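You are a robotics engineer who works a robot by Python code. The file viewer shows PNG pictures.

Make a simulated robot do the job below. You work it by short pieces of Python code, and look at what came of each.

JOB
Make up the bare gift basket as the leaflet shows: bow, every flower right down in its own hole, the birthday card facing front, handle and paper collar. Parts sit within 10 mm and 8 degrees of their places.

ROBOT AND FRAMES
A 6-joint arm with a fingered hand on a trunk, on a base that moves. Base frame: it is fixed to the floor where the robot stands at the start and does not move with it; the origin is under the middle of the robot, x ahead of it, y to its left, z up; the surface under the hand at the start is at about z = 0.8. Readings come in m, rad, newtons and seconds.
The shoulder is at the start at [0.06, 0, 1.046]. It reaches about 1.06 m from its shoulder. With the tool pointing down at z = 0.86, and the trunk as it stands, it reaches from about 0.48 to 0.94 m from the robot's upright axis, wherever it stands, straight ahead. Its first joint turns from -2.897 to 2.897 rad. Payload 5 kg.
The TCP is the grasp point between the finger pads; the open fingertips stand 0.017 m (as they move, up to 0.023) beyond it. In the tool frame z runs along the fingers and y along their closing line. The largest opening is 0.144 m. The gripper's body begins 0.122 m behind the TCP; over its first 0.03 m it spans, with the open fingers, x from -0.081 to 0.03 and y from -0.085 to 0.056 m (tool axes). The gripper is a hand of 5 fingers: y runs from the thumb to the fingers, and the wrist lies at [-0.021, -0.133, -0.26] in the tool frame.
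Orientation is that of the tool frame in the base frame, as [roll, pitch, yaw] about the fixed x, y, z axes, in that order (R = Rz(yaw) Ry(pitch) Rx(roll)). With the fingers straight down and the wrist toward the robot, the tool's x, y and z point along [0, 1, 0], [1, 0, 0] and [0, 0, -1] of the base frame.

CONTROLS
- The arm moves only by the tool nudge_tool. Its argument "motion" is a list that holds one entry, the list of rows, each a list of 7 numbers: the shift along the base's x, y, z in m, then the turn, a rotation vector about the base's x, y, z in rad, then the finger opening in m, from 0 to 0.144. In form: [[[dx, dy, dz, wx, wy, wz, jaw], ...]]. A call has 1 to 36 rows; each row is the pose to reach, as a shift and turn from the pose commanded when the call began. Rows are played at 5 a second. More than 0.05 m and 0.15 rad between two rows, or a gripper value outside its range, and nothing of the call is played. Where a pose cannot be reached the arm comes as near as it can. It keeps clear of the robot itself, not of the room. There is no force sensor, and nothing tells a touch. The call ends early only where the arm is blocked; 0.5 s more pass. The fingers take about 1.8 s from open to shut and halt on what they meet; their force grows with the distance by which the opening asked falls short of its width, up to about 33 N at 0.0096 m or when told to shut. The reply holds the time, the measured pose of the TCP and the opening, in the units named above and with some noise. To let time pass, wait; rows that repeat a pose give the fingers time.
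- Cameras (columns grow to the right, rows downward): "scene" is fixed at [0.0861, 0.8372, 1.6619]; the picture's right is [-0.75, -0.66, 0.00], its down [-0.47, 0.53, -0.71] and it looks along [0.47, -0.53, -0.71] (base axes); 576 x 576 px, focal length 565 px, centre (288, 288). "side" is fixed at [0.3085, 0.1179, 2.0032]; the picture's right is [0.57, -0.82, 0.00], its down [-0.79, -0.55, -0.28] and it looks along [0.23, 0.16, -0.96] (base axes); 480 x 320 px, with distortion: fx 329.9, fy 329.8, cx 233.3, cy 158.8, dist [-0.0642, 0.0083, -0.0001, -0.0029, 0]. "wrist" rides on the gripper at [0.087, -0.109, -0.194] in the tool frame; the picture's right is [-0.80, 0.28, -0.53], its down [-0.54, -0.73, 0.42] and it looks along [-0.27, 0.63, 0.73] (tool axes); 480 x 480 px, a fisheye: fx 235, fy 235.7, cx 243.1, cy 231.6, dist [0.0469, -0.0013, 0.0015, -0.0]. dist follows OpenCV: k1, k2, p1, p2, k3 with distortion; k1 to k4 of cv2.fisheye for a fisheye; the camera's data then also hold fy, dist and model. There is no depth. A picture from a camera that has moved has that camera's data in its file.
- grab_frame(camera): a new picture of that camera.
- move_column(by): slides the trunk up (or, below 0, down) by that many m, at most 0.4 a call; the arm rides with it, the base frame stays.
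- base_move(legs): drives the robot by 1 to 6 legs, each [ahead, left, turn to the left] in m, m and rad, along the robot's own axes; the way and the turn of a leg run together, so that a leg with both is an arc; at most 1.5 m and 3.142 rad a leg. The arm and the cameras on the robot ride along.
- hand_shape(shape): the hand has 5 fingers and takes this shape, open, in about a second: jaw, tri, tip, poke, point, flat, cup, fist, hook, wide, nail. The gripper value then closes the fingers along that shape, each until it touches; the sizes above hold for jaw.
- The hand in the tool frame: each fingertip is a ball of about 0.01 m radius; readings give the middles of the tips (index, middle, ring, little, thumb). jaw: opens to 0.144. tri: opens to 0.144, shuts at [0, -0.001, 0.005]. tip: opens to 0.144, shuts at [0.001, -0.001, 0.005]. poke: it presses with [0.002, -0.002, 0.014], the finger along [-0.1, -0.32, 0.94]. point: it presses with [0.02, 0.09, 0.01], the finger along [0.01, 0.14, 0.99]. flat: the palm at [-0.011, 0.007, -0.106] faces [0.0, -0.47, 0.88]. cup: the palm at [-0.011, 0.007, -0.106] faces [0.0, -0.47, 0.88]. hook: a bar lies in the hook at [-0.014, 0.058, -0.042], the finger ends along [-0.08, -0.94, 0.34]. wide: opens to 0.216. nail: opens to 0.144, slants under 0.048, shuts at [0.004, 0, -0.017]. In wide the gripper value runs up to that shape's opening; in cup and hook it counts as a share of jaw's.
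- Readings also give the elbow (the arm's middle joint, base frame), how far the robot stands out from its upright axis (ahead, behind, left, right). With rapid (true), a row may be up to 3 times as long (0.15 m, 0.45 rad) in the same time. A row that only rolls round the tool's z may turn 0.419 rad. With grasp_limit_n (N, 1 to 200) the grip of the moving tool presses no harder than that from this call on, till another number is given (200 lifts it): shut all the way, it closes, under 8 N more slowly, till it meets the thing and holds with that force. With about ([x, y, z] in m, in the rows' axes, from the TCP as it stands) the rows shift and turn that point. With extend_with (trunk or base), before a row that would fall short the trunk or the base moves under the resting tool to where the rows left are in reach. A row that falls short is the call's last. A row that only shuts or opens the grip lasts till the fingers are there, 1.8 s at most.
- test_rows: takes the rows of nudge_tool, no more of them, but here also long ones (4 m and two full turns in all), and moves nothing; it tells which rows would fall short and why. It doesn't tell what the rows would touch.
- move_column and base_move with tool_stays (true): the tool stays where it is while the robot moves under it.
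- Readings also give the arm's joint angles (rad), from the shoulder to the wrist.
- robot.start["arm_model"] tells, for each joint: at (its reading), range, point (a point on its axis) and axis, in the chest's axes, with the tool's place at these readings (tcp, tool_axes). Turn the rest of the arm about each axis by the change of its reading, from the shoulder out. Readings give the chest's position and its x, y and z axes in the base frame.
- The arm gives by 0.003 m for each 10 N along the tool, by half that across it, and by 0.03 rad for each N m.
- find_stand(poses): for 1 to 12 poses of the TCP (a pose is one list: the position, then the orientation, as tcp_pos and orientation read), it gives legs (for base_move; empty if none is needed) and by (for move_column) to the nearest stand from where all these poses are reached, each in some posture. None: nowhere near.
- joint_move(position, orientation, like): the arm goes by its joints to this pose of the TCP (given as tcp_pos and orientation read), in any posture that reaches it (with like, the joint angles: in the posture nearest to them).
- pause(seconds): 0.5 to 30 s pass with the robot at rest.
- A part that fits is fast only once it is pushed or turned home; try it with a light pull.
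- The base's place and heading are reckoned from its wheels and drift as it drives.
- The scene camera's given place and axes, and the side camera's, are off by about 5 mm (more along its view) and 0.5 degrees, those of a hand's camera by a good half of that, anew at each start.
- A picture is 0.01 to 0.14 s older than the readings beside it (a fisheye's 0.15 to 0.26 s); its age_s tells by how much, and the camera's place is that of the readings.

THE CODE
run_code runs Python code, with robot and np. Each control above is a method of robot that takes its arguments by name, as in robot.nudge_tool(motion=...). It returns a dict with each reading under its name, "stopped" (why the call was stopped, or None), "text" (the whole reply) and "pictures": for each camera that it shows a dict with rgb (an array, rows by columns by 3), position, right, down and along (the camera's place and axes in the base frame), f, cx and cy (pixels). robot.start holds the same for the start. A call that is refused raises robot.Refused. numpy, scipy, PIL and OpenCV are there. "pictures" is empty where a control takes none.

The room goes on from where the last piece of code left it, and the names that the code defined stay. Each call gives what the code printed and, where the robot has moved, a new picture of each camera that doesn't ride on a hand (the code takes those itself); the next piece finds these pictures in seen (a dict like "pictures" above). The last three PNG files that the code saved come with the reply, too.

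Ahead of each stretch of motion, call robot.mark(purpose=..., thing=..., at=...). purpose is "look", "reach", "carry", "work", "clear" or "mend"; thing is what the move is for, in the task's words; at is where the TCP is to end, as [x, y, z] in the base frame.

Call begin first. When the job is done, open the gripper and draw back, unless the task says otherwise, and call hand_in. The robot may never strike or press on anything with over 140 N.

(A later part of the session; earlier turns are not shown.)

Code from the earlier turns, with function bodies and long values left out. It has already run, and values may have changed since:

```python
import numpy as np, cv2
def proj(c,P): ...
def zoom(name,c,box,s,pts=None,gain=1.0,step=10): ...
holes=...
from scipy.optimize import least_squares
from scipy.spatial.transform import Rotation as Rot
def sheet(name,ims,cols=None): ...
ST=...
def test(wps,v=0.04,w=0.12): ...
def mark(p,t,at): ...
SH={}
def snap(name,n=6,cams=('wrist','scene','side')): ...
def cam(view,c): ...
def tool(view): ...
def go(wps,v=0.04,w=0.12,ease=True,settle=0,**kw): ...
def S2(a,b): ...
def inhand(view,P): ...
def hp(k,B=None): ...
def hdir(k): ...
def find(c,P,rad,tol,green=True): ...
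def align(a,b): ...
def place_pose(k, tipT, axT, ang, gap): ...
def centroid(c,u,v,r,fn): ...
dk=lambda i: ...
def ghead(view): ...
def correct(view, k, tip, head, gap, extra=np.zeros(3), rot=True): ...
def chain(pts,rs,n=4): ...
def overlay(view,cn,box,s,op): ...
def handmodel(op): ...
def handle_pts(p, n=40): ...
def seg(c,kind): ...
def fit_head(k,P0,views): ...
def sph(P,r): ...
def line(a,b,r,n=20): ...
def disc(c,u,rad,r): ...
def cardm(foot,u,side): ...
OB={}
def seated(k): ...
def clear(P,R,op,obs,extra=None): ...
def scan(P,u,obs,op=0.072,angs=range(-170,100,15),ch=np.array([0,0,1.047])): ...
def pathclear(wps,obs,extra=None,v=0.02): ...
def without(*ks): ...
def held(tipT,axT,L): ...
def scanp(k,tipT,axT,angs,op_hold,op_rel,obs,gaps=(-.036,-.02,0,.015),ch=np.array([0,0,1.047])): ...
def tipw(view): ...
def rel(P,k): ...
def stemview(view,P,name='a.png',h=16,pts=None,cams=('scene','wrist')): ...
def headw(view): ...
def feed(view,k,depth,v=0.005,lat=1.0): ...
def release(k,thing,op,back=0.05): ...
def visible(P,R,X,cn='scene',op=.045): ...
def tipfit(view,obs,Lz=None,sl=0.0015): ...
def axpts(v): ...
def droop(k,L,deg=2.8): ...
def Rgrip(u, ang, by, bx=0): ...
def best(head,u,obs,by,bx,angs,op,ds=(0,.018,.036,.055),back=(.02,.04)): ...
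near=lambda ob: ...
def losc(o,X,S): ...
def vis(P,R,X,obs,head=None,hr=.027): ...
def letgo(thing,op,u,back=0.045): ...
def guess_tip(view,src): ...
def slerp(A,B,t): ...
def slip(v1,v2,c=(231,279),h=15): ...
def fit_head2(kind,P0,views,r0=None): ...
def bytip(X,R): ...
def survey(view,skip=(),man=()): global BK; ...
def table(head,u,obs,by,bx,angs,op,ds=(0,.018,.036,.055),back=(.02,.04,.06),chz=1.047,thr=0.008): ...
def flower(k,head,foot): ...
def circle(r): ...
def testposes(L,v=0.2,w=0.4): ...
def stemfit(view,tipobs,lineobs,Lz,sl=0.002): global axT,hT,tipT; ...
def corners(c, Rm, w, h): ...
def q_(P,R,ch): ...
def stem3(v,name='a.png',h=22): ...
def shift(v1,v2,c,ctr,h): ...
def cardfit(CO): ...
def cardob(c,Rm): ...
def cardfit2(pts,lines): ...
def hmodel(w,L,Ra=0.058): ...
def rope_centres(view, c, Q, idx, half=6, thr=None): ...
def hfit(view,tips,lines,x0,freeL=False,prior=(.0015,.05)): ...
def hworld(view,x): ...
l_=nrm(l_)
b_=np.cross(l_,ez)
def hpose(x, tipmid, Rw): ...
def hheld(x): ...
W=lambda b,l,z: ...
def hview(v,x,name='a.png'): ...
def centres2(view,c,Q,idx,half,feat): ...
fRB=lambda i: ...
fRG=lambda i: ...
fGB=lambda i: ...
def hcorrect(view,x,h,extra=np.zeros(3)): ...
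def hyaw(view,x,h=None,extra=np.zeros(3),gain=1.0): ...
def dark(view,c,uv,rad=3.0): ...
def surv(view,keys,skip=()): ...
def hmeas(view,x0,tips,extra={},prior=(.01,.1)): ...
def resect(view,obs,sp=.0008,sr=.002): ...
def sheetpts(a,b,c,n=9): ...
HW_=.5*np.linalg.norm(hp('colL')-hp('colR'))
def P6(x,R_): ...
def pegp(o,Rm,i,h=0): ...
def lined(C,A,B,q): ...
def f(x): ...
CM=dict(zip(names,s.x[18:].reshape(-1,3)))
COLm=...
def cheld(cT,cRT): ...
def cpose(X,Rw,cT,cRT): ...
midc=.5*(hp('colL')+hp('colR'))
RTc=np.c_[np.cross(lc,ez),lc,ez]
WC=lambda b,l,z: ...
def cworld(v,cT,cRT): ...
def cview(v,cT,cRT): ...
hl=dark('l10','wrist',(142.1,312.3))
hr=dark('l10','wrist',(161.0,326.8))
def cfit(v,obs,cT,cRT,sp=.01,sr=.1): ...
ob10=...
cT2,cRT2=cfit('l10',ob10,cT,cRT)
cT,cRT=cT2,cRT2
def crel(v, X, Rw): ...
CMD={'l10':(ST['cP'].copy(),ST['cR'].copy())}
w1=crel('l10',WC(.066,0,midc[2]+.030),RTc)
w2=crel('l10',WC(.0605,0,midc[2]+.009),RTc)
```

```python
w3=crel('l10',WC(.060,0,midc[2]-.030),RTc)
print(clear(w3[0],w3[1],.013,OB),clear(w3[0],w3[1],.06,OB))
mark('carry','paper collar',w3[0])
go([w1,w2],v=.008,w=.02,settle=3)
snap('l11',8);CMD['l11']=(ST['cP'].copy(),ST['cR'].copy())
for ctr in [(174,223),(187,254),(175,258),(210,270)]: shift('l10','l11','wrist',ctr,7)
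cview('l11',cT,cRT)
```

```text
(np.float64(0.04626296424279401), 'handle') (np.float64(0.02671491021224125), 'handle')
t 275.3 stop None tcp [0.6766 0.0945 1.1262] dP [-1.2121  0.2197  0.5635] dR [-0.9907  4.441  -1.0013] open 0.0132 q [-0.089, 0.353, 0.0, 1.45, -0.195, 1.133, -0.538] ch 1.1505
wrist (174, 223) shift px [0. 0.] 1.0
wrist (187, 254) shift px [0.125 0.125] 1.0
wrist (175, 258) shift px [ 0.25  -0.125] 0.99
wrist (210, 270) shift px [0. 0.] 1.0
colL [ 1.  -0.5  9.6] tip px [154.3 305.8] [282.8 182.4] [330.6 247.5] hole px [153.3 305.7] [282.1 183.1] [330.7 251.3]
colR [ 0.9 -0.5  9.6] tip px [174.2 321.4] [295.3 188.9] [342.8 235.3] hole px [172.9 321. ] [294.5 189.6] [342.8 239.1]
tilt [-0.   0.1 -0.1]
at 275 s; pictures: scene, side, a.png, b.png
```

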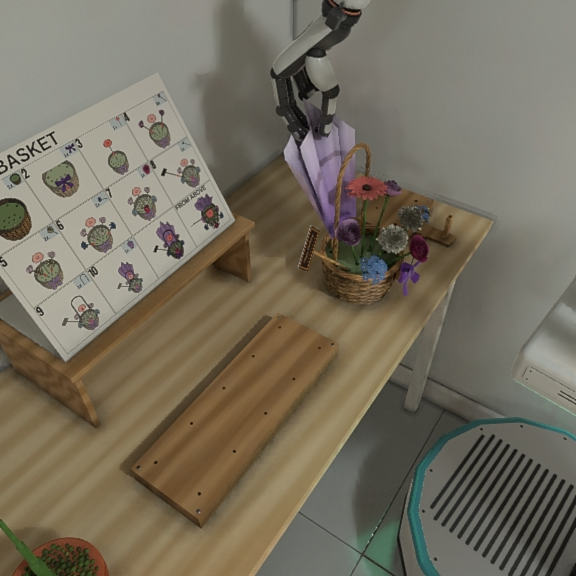

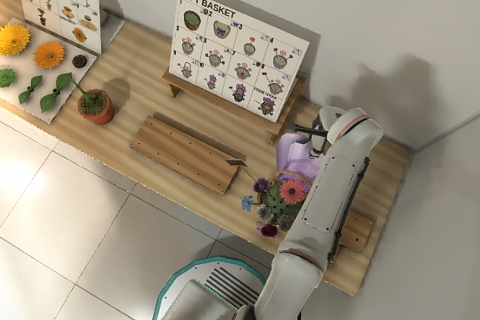

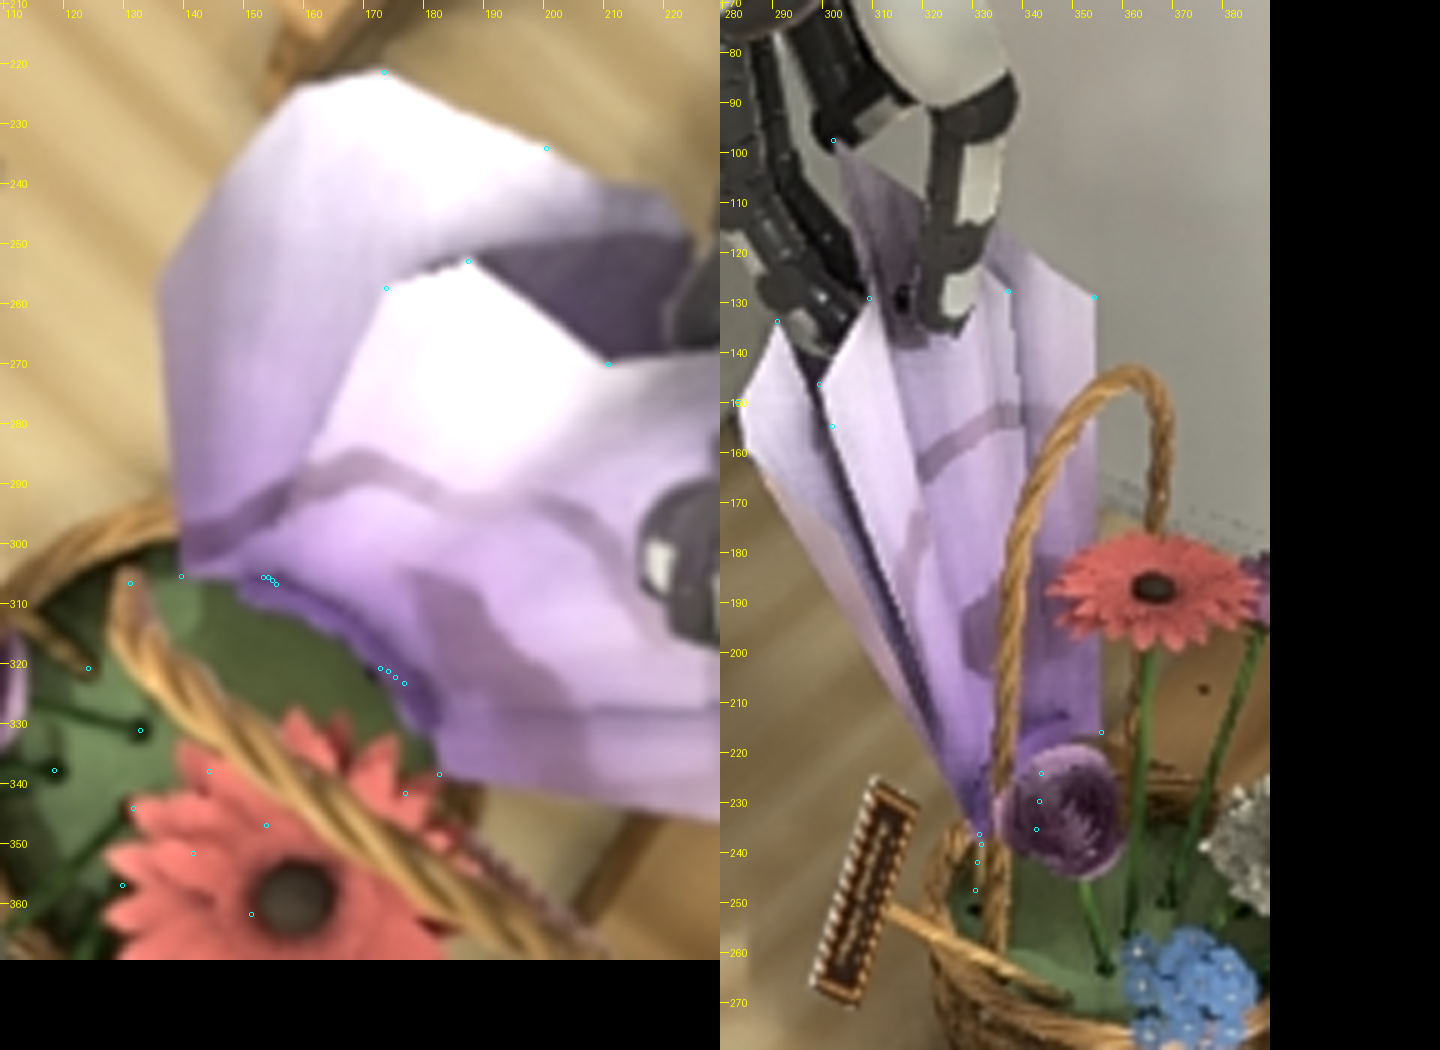

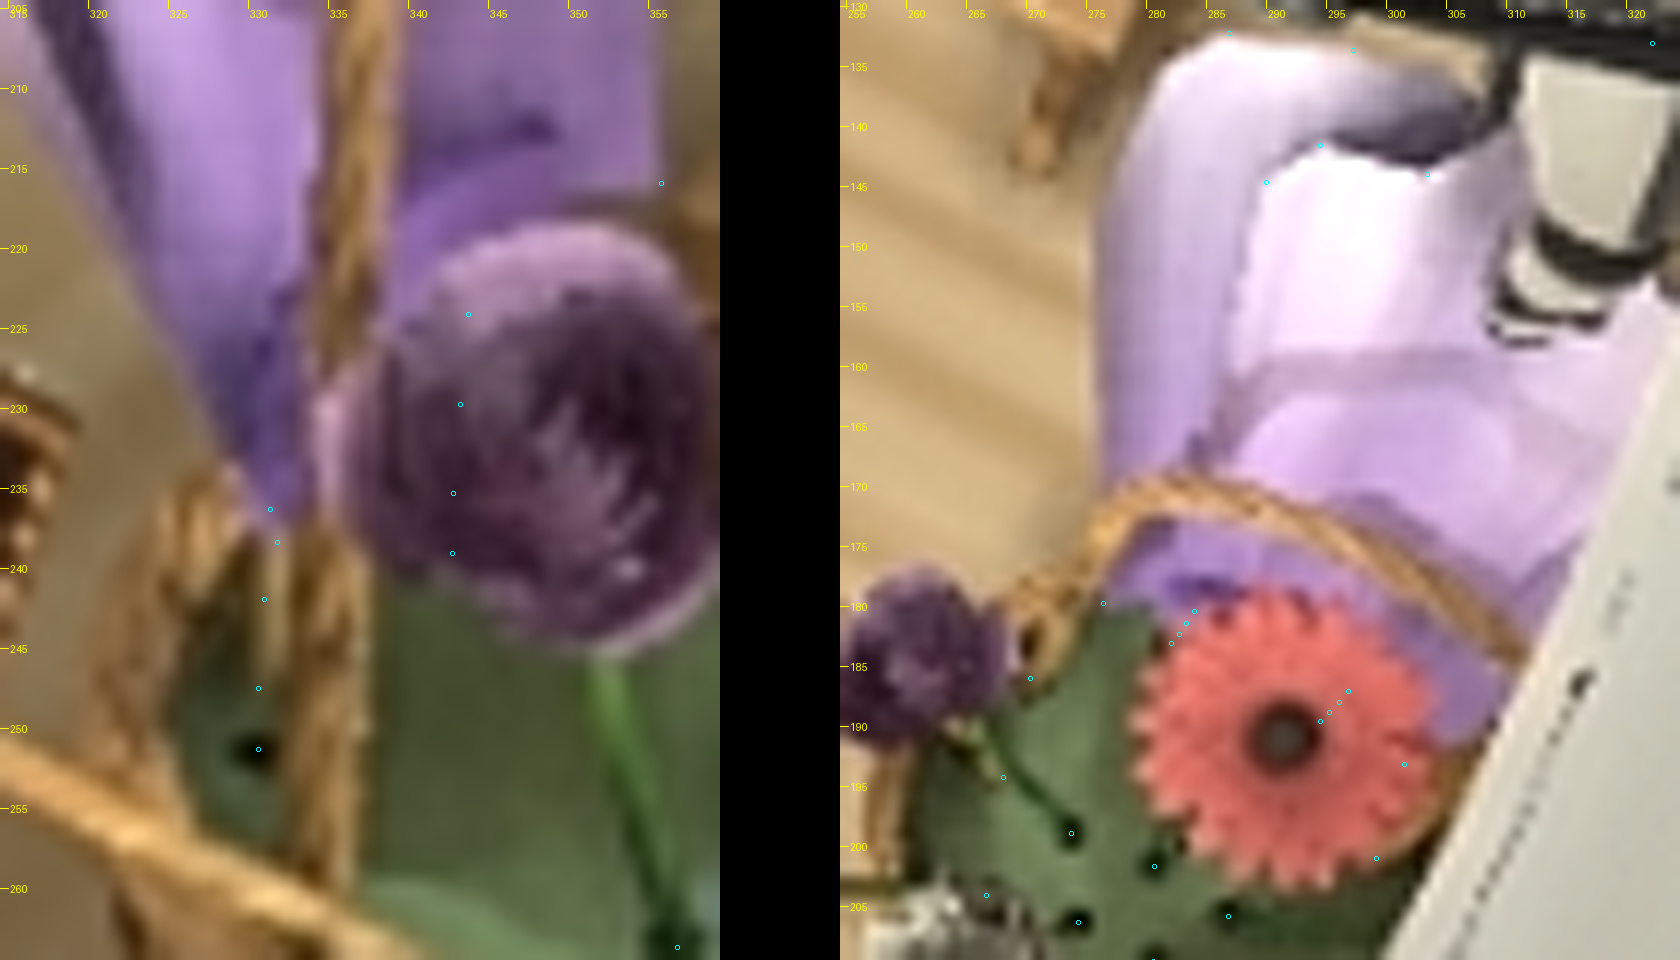

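```python
snap('l12',16);CMD['l12']=CMD['l11']
g=SH['l12']['scene']['rgb'].astype(float)
np.set_printoptions(linewidth=200)
print('   ',np.arange(326,336))
for y in range(238,255): print(y,g[y,326:336,0].round().astype(int))
print(dark('l12','scene',(330.5,251.3),2.0))
g=SH['l10']['scene']['rgb'].astype(float)
print('   ',np.arange(320,330))
for y in range(222,236): print(y,g[y,320:330,0].round().astype(int))
sheet('a.png',[zoom(None,cam('l12','scene'),(318,228,346,260),26,None,1.8,5),zoom(None,cam('l12','wrist'),(110,290,190,350),12,[hp(a) for a in holes],1.6,5)])
```

```text
[326 327 328 329 330 331 332 333 334 335]
238 [ 96 129 115 116  75  86 102  77  78  86]
239 [ 95 122 110  75  52  80 107  75  74  78]
240 [ 92 110  95  51  48  82 111  71  70  88]
241 [ 84  99  65  45  51  82 108  61  62 100]
242 [ 68  69  48  51  51  78  97  56  67 106]
243 [ 58  40  34  43  47  77  96  63  76 105]
244 [65 40 40 33 43 75 95 66 78 84]
245 [53 43 36 30 43 73 85 61 66 60]
246 [49 41 29 31 43 69 74 59 65 67]
247 [44 36 31 32 42 60 55 57 70 82]
248 [41 37 34 35 43 52 46 56 79 98]
249 [ 42  41  38  40  47  48  49  62  88 108]
250 [43 40 43 44 42 42 52 68 89 94]
251 [48 42 43 29 13 15 42 74 89 82]
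252 [55 45 46 31 13 14 48 77 86 87]
253 [64 48 49 50 44 37 53 74 80 94]
254 [ 83  55  49  52  50  50  58  64  80 100]
(np.float64(330.45811731415074), np.float64(251.52070511346568))
    [320 321 322 323 324 325 326 327 328 329]
222 [101 103 101  84 103  82  81  99 102  99]
223 [101 102 103  96 104  98  92 100  98  96]
224 [ 99  99 101 101 108 123 104  95  93  92]
225 [ 98  97  98  98 111 126  97  90  89  89]
226 [ 96  95  95  97 114 127  95  87  87  86]
227 [ 94  94  94  95 117 126  92  85  85  86]
228 [ 93  93  90  94 116 120  89  84  86  86]
229 [ 92  89  87  93 117 117  89  84  86  88]
230 [ 89  86  84  92 117 115  88  85  87  91]
231 [ 84  84  84  94 115 107  87  86  90  94]
232 [ 84  82  84  93 111  95  86  90  93 100]
233 [ 84  81  83  91 104  91  89  91  94 107]
234 [ 83  82  84  86  90  89  84  86 101 114]
235 [ 82  83  85  87  90  90  76  83 108 102]
at 275 s; pictures: a.png
```

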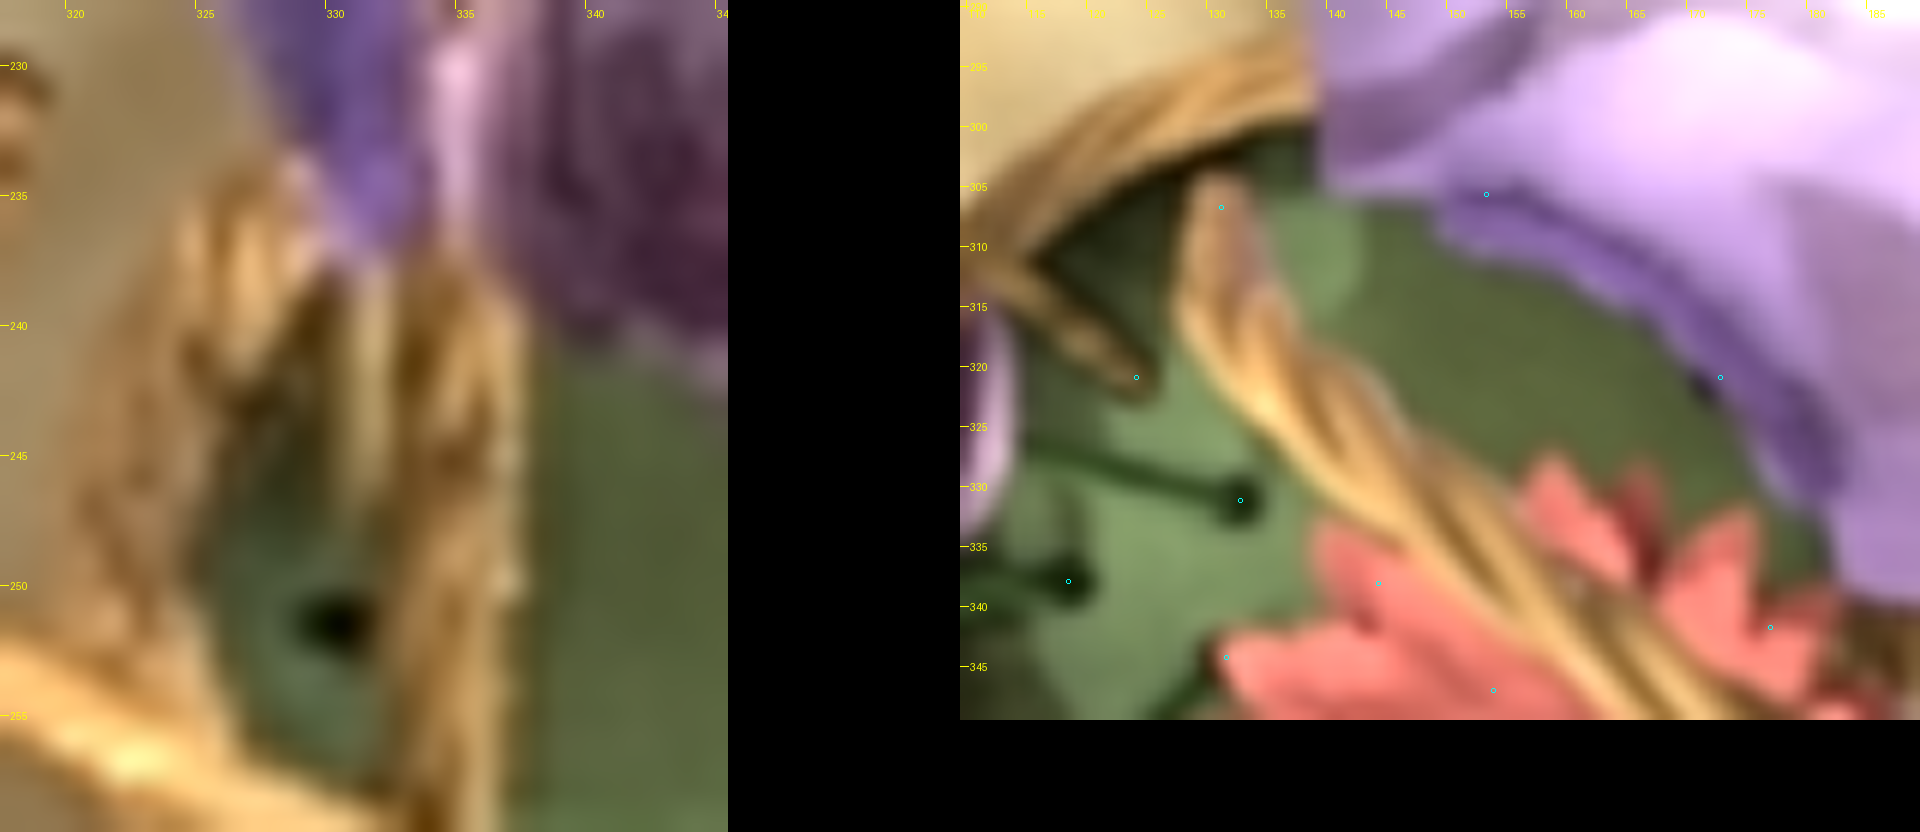

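```python
P0=ST['cP']+b_*.0002+l_*.0008
mark('carry','paper collar',P0-[0,0,.0396])
go([(P0-[0,0,.004],None,None),(P0-[0,0,.018],None,None)],v=.004,w=.02,settle=2)
snap('l13',8);CMD['l13']=(ST['cP'].copy(),ST['cR'].copy())
for ctr in [(174,223),(187,254),(175,258),(210,270),(182,337),(142,303)]: shift('l12','l13','wrist',ctr,6)
cview('l13',cT,cRT)
```

```text
t 277.0 stop None tcp [0.6749 0.0962 1.1073] dP [-3.0255  1.1029 -0.3365] dR [-0.9907  4.441  -1.0013] open 0.0132 q [-0.091, 0.361, 0.0, 1.485, -0.176, 1.082, -0.524] ch 1.1505
wrist (174, 223) shift px [-0.25   0.125] 1.0
wrist (187, 254) shift px [-0.125  0.   ] 1.0
wrist (175, 258) shift px [0. 0.] 1.0
wrist (210, 270) shift px [-0.25  -0.125] 1.0
wrist (182, 337) shift px [ 0.25  -0.125] 0.78
wrist (142, 303) shift px [0.375 1.   ] 0.94
colL [-0.8  1.5 -7.9] tip px [154.3 305.8] [281.3 183.6] [330.4 254.7] hole px [155.5 306.3] [282.1 183.1] [330.7 251.3]
colR [-0.9  1.5 -7.9] tip px [174.2 321.4] [293.6 190. ] [342.5 242.5] hole px [175.7 322. ] [294.5 189.6] [342.8 239.1]
tilt [ 0.   0.  -0.1]
at 277 s; pictures: scene, side, a.png, b.png
```

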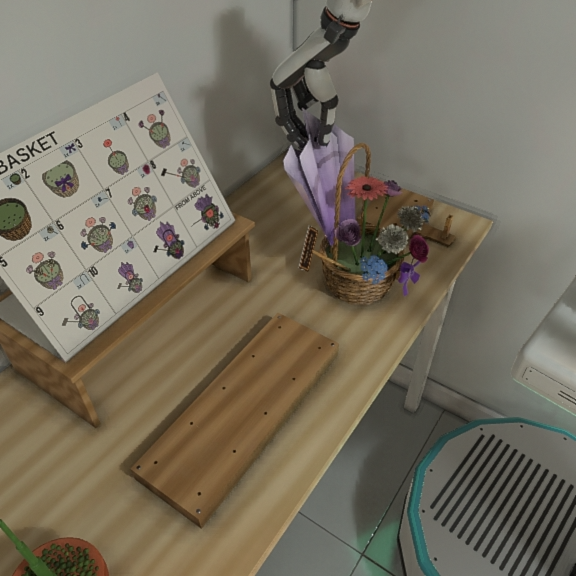

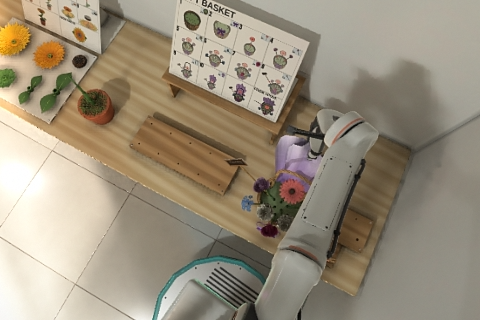

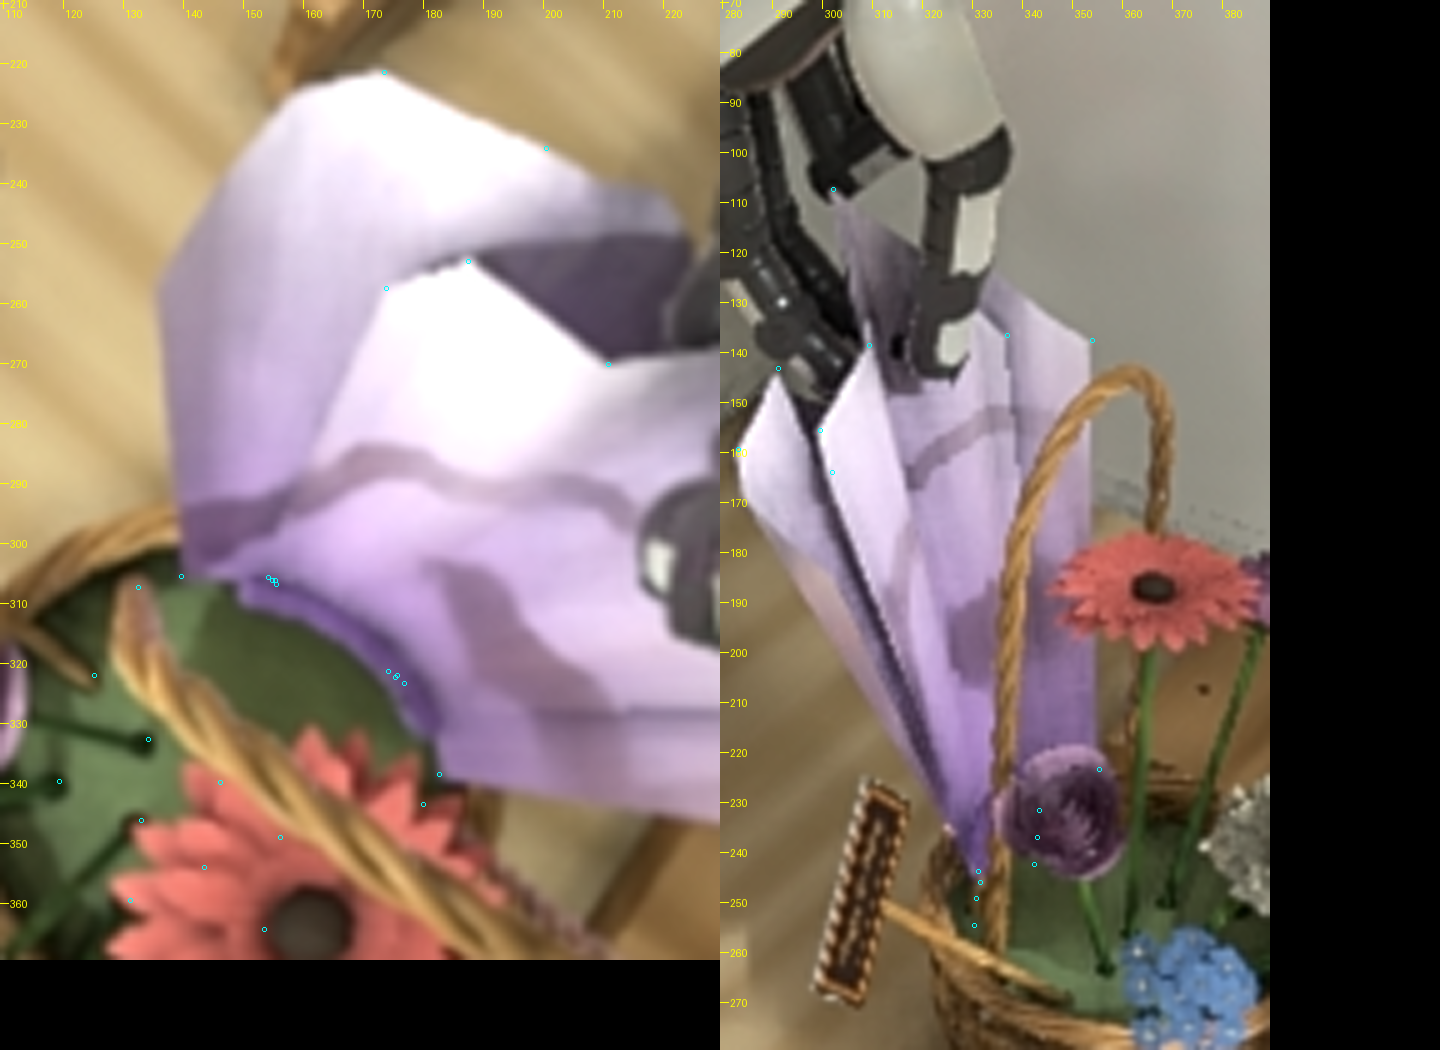

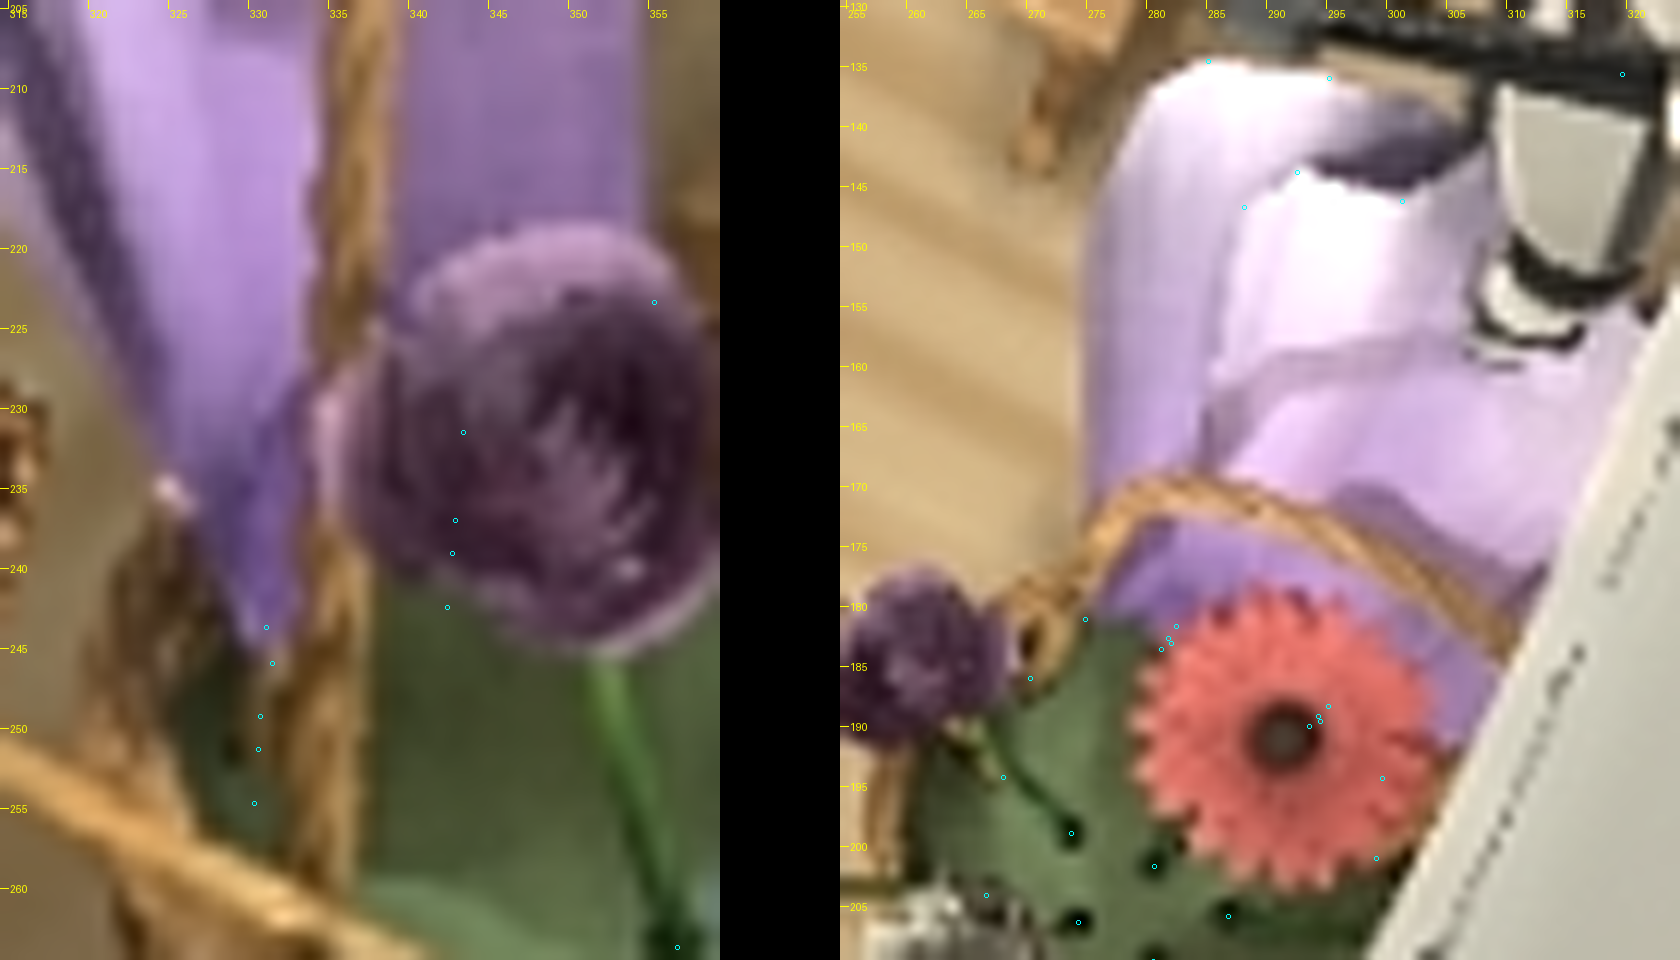

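```python
P1=ST['cP'].copy()
go([(P1-[0,0,.019],None,None)],v=.004,w=.02,settle=2)
snap('l14',8);CMD['l14']=(ST['cP'].copy(),ST['cR'].copy())
for ctr in [(174,223),(187,254),(175,258),(210,270),(182,337),(142,303)]: shift('l13','l14','wrist',ctr,6)
cview('l14',cT,cRT)
```

```text
t 278.7 stop None tcp [0.6761 0.0952 1.0888] dP [-1.8255  0.1029  0.1635] dR [-0.9907  4.441  -1.0013] open 0.0132 q [-0.091, 0.372, 0.0, 1.515, -0.157, 1.031, -0.517] ch 1.1505
wrist (174, 223) shift px [-0.25  -0.125] 1.0
wrist (187, 254) shift px [0.125 0.   ] 1.0
wrist (175, 258) shift px [0. 0.] 1.0
wrist (210, 270) shift px [0.125 0.   ] 1.0
wrist (182, 337) shift px [1.75 0.75] 0.83
wrist (142, 303) shift px [-0.125  0.   ] 0.95
colL [  1.6   2.4 -28. ] tip px [154.3 305.8] [280.6 184.1] [328.7 261.6] hole px [155.9 308.4] [282.1 183.1] [330.7 251.3]
colR [  1.6   2.4 -28. ] tip px [174.2 321.4] [292.7 190.4] [340.7 249.4] hole px [177.1 324.8] [294.5 189.6] [342.8 239.1]
tilt [ 0.   0.1 -0. ]
at 279 s; pictures: scene, side, a.png, b.png
```

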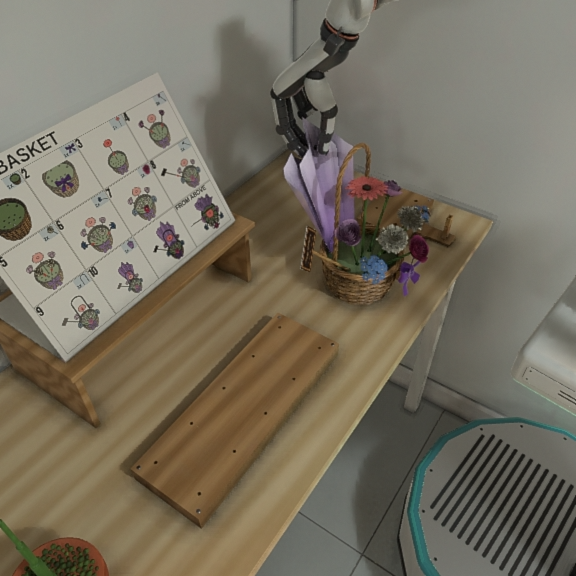

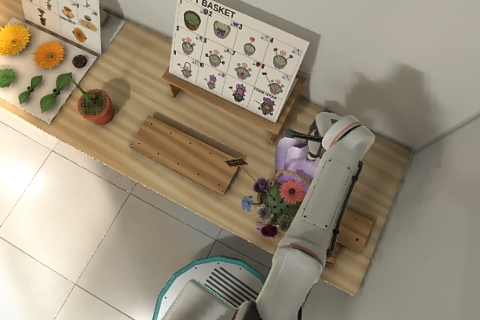

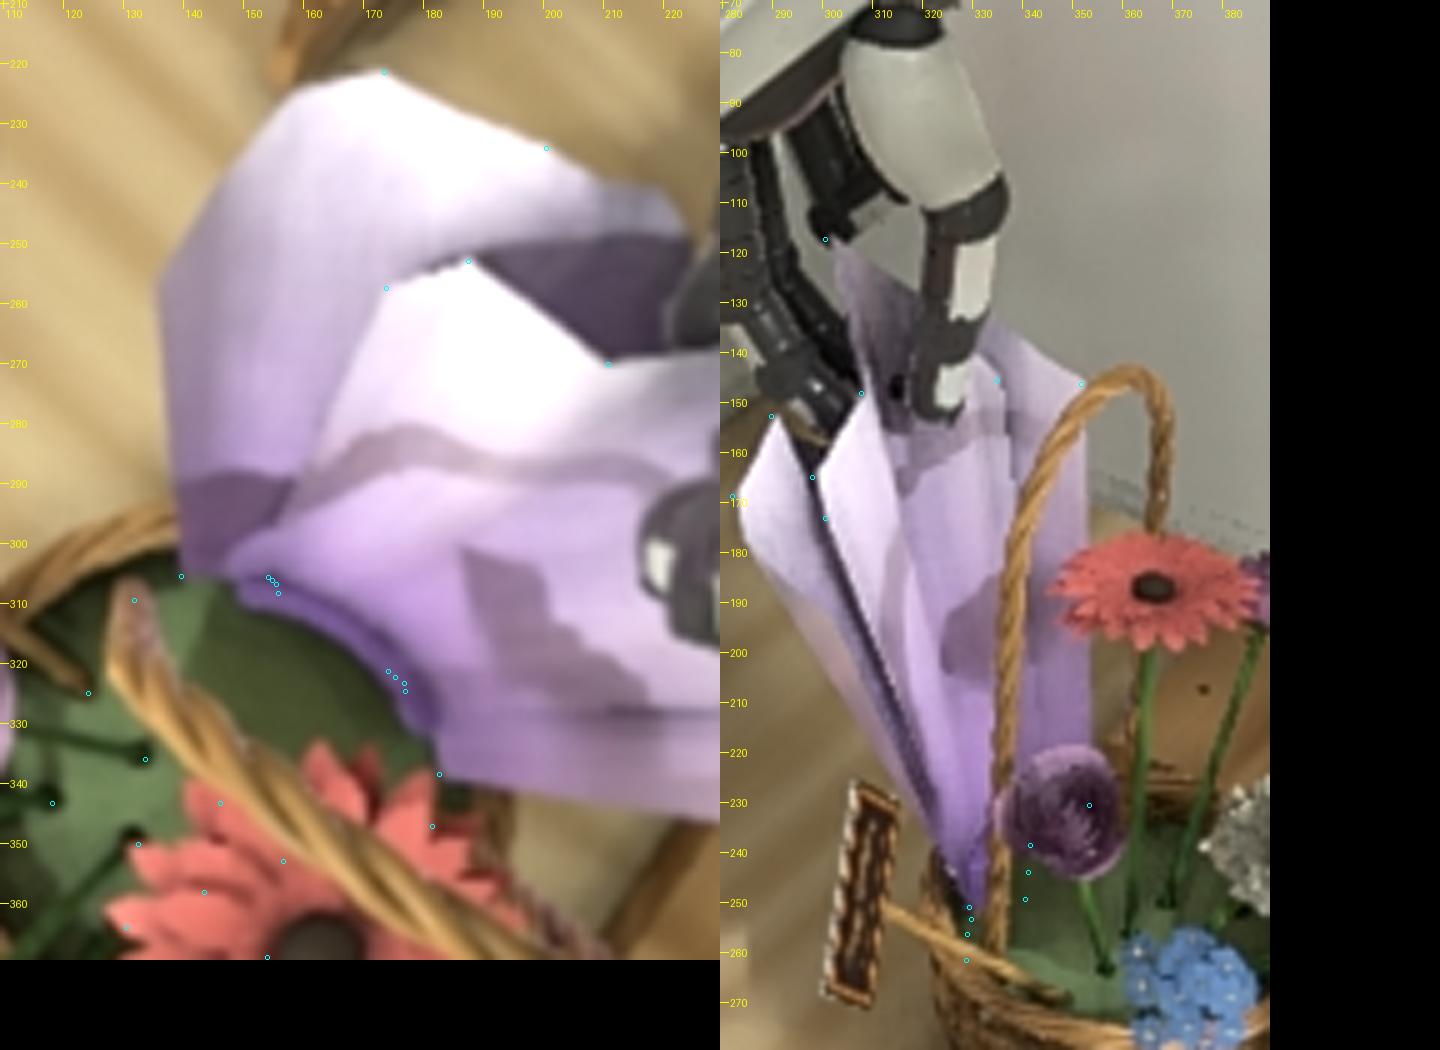

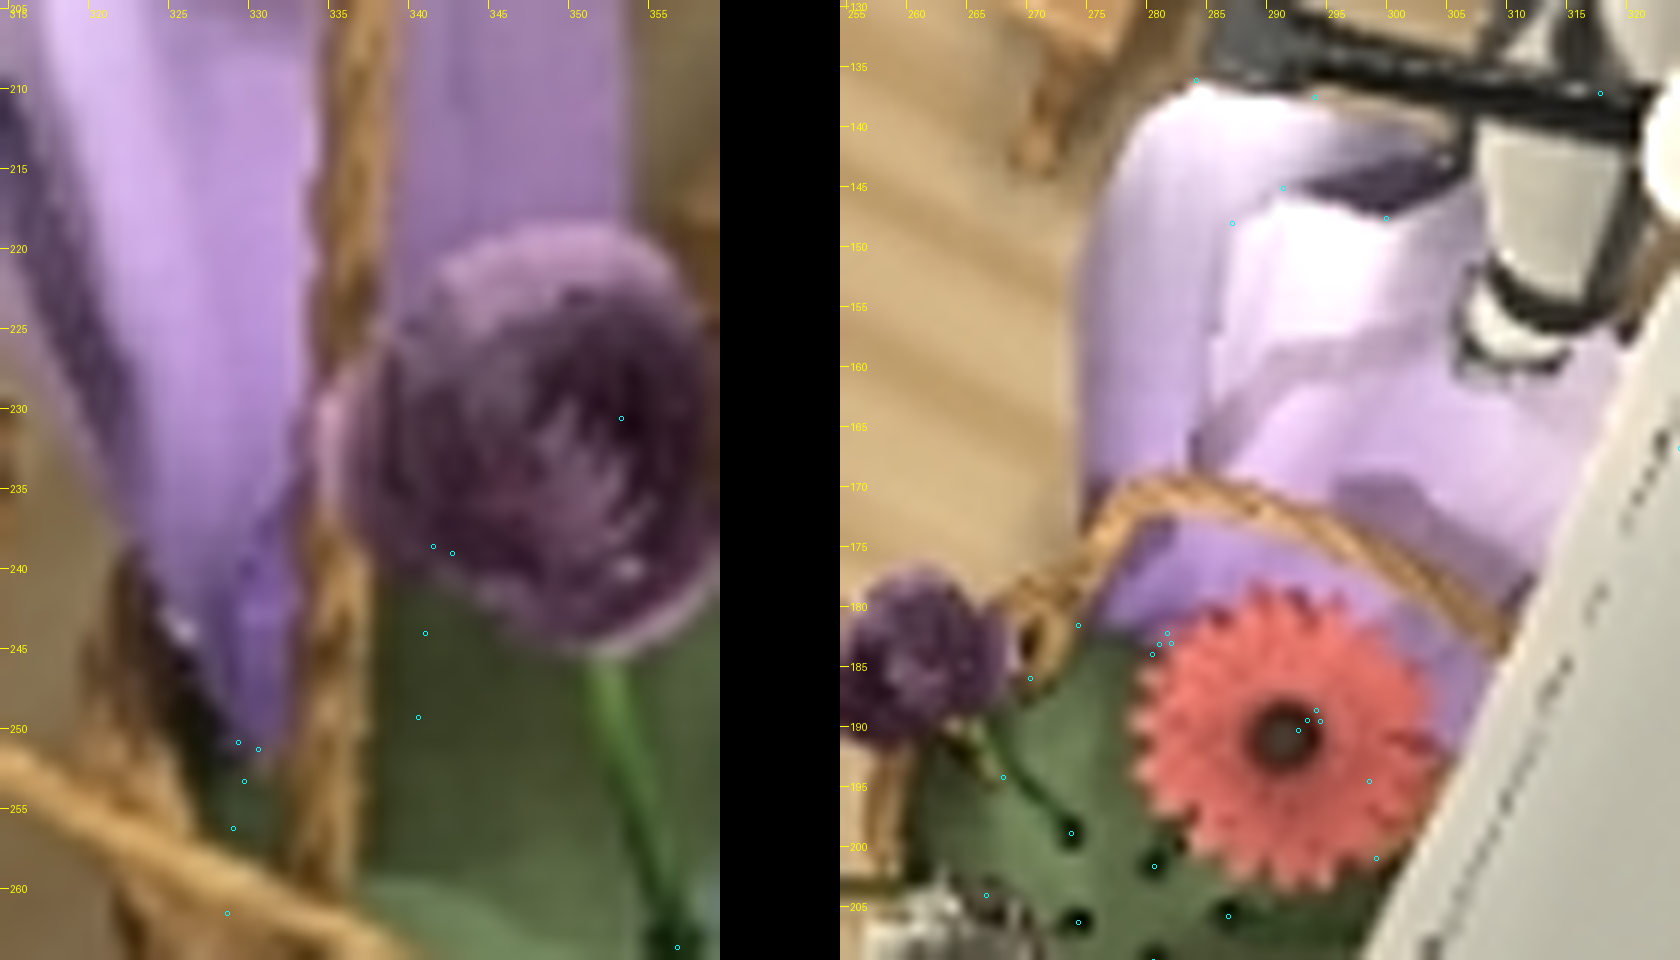

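```python
P2=ST['cP'].copy()
go([(P2-[0,0,.005],None,None)],v=.002,w=.02,settle=2)
snap('l15',8);CMD['l15']=(ST['cP'].copy(),ST['cR'].copy())
for ctr in [(174,223),(187,254),(175,258),(210,270),(142,303)]: shift('l14','l15','wrist',ctr,6)
for ctr in [(291,155),(301,164),(283,169),(350,146),(329,245),(366,187),(362,146),(372,268)]: shift('l14','l15','scene',ctr,5)
cview('l15',cT,cRT)
```

```text
t 280.0 stop None tcp [0.6756 0.0958 1.083 ] dP [-2.3255  0.7029 -0.6365] dR [-0.9907  4.441  -1.0013] open 0.0132 q [-0.091, 0.374, 0.0, 1.524, -0.152, 1.019, -0.513] ch 1.1505
wrist (174, 223) shift px [0. 0.] 1.0
wrist (187, 254) shift px [0. 0.] 1.0
wrist (175, 258) shift px [0. 0.] 1.0
wrist (210, 270) shift px [0. 0.] 1.0
wrist (142, 303) shift px [0.    0.125] 0.99
scene (291, 155) shift px [0.125 2.375] 0.99
scene (301, 164) shift px [0.125 2.25 ] 0.99
scene (283, 169) shift px [0.125 2.625] 1.0
scene (350, 146) shift px [-1.375  1.375] 0.98
scene (329, 245) shift px [-0.125  0.875] 0.91
scene (366, 187) shift px [0. 0.] 1.0
scene (362, 146) shift px [0. 0.] 1.0
scene (372, 268) shift px [0. 0.] 1.0
colL [ -0.3   1.  -33.2] tip px [154.3 305.8] [280.5 185. ] [329.7 263.4] hole px [156.2 307.2] [282.1 183.1] [330.7 251.3]
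colR [ -0.4   1.  -33.2] tip px [174.2 321.4] [292.5 191.4] [341.7 251.2] hole px [177.7 323.8] [294.5 189.6] [342.8 239.1]
tilt [ 0.   0.1 -0.1]
at 280 s; pictures: scene, side, a.png, b.png
```

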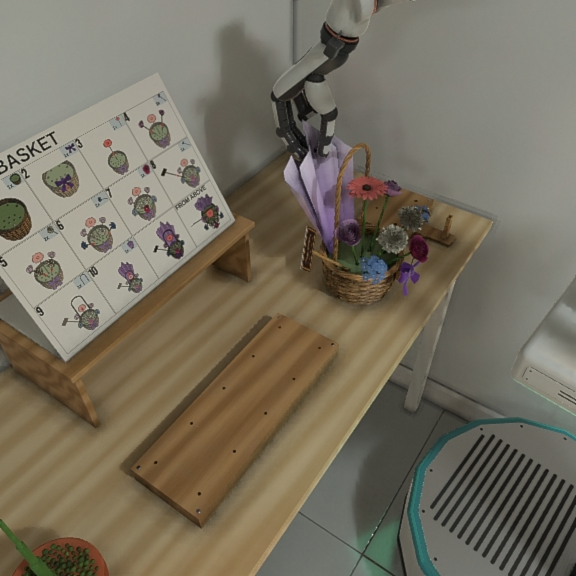

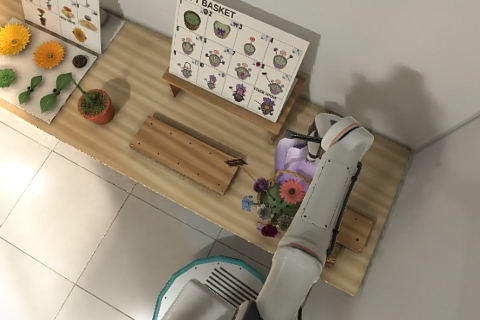

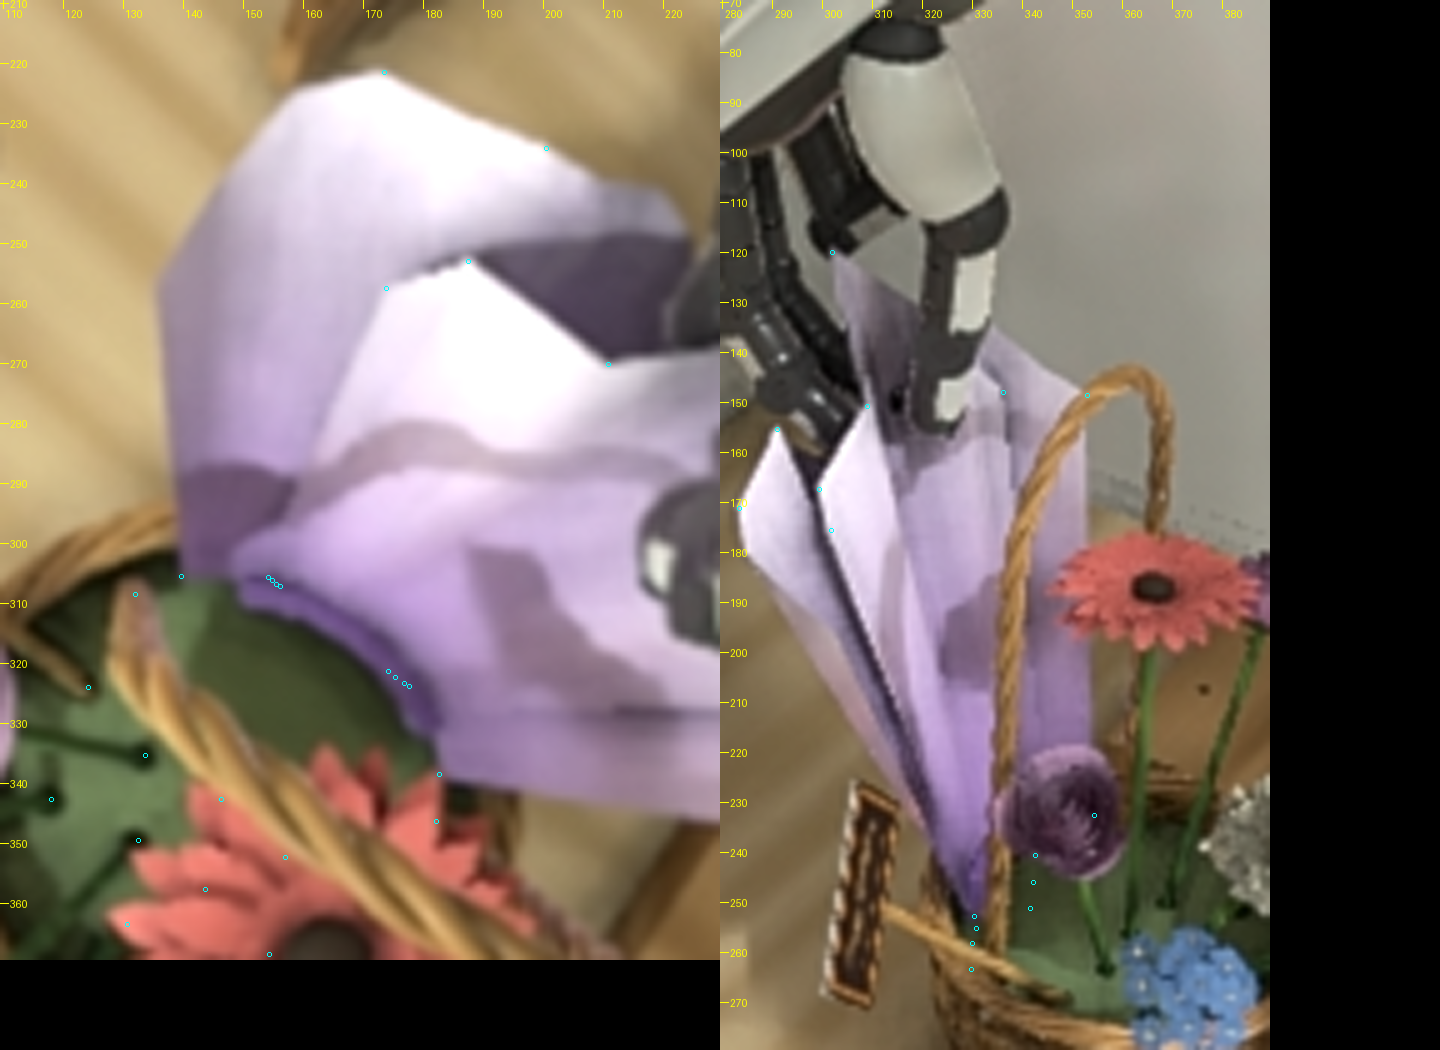

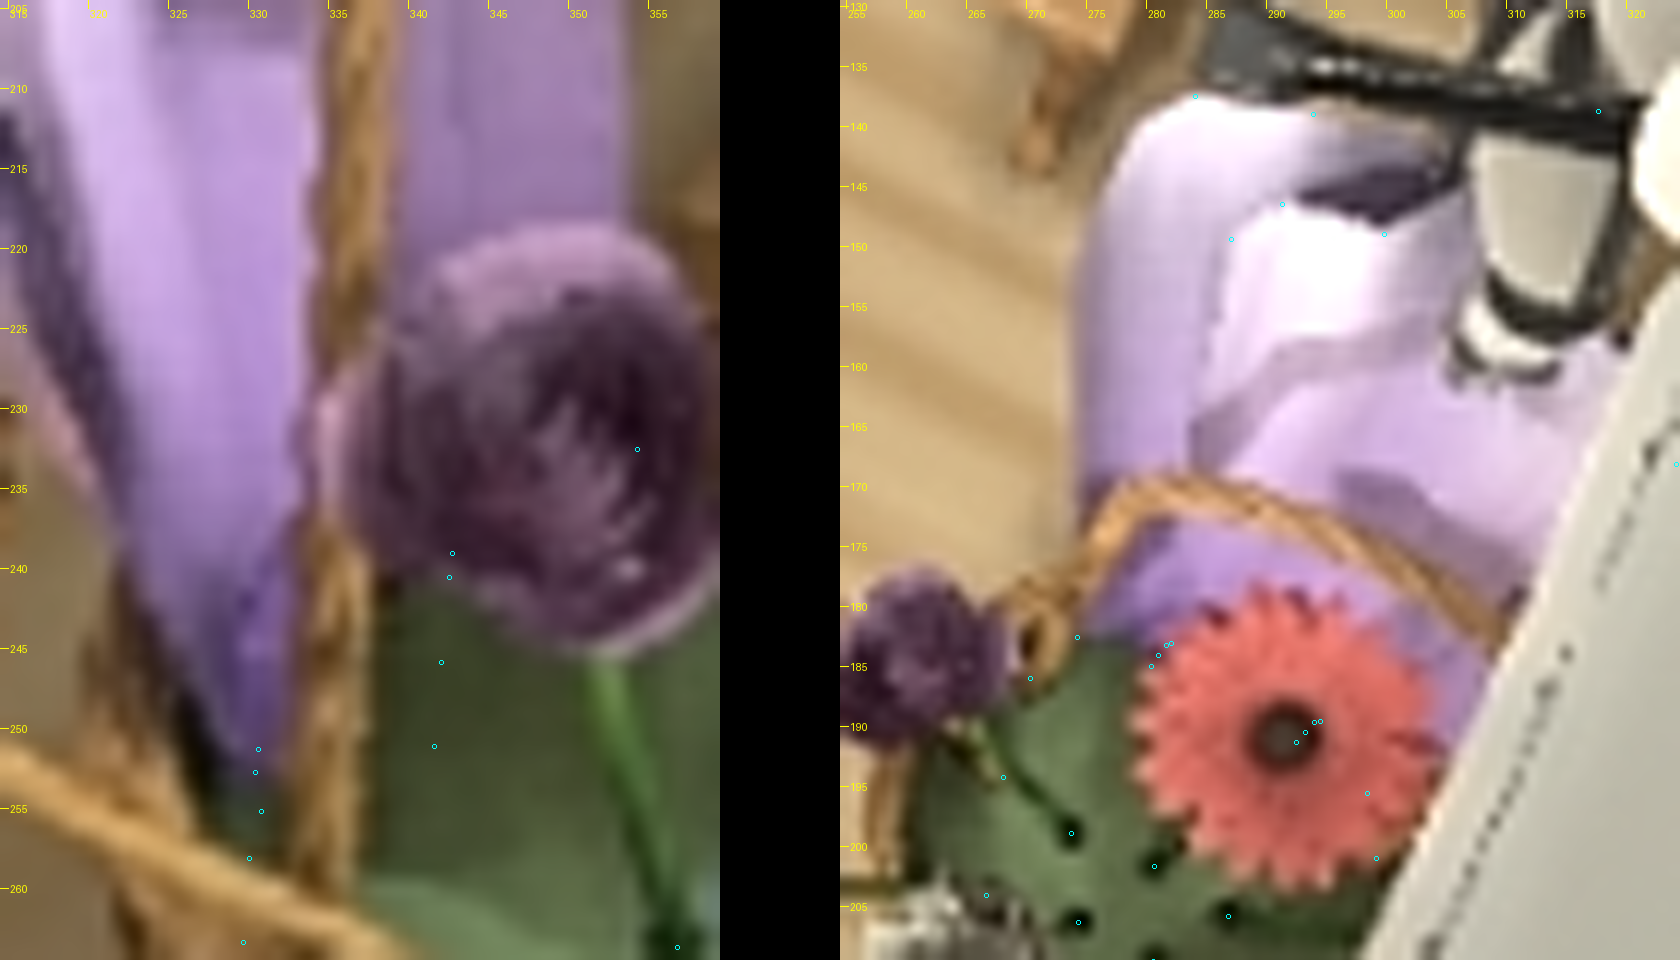

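```python
P2=ST['cP'].copy()
go([(P2-[0,0,.005],None,None)],v=.002,w=.02,settle=2)
snap('l16',8);CMD['l16']=(ST['cP'].copy(),ST['cR'].copy())
for ctr in [(174,223),(187,254),(175,258),(210,270),(142,303)]: shift('l15','l16','wrist',ctr,6)
for ctr in [(291,157),(301,166),(283,171),(325,150),(366,187),(362,146),(372,268)]: shift('l15','l16','scene',ctr,5)
cview('l16',cT,cRT)
```

```text
t 281.5 stop None tcp [0.678  0.097  1.0811] dP [0.0745 1.9029 2.4635] dR [-0.4443  2.5176 -1.0451] open 0.0117 q [-0.091, 0.379, 0.0, 1.525, -0.148, 1.011, -0.513] ch 1.1505
wrist (174, 223) shift px [ 1.125 -1.625] 1.0
wrist (187, 254) shift px [ 0.625 -1.5  ] 0.99
wrist (175, 258) shift px [ 0.25  -1.125] 0.99
wrist (210, 270) shift px [ 0.625 -1.75 ] 1.0
wrist (142, 303) shift px [-0.25   0.375] 0.99
scene (291, 157) shift px [-1.375  0.875] 0.96
scene (301, 166) shift px [-1.375  0.75 ] 0.99
scene (283, 171) shift px [-1.375  0.75 ] 1.0
scene (325, 150) shift px [-1.25   1.125] 0.99
scene (366, 187) shift px [0. 0.] 1.0
scene (362, 146) shift px [-0.125  0.   ] 0.98
scene (372, 268) shift px [0. 0.] 0.99
colL [  0.7   1.  -37. ] tip px [154.3 305.8] [280.4 185. ] [329.2 264.6] hole px [156.1 307.8] [282.1 183.1] [330.7 251.3]
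colR [  0.6   1.  -37.1] tip px [174.2 321.4] [292.5 191.3] [341.1 252.4] hole px [177.7 324.6] [294.5 189.6] [342.8 239.1]
tilt [ 0.1  0.1 -0.1]
at 281 s; pictures: scene, side, a.png, b.png
```

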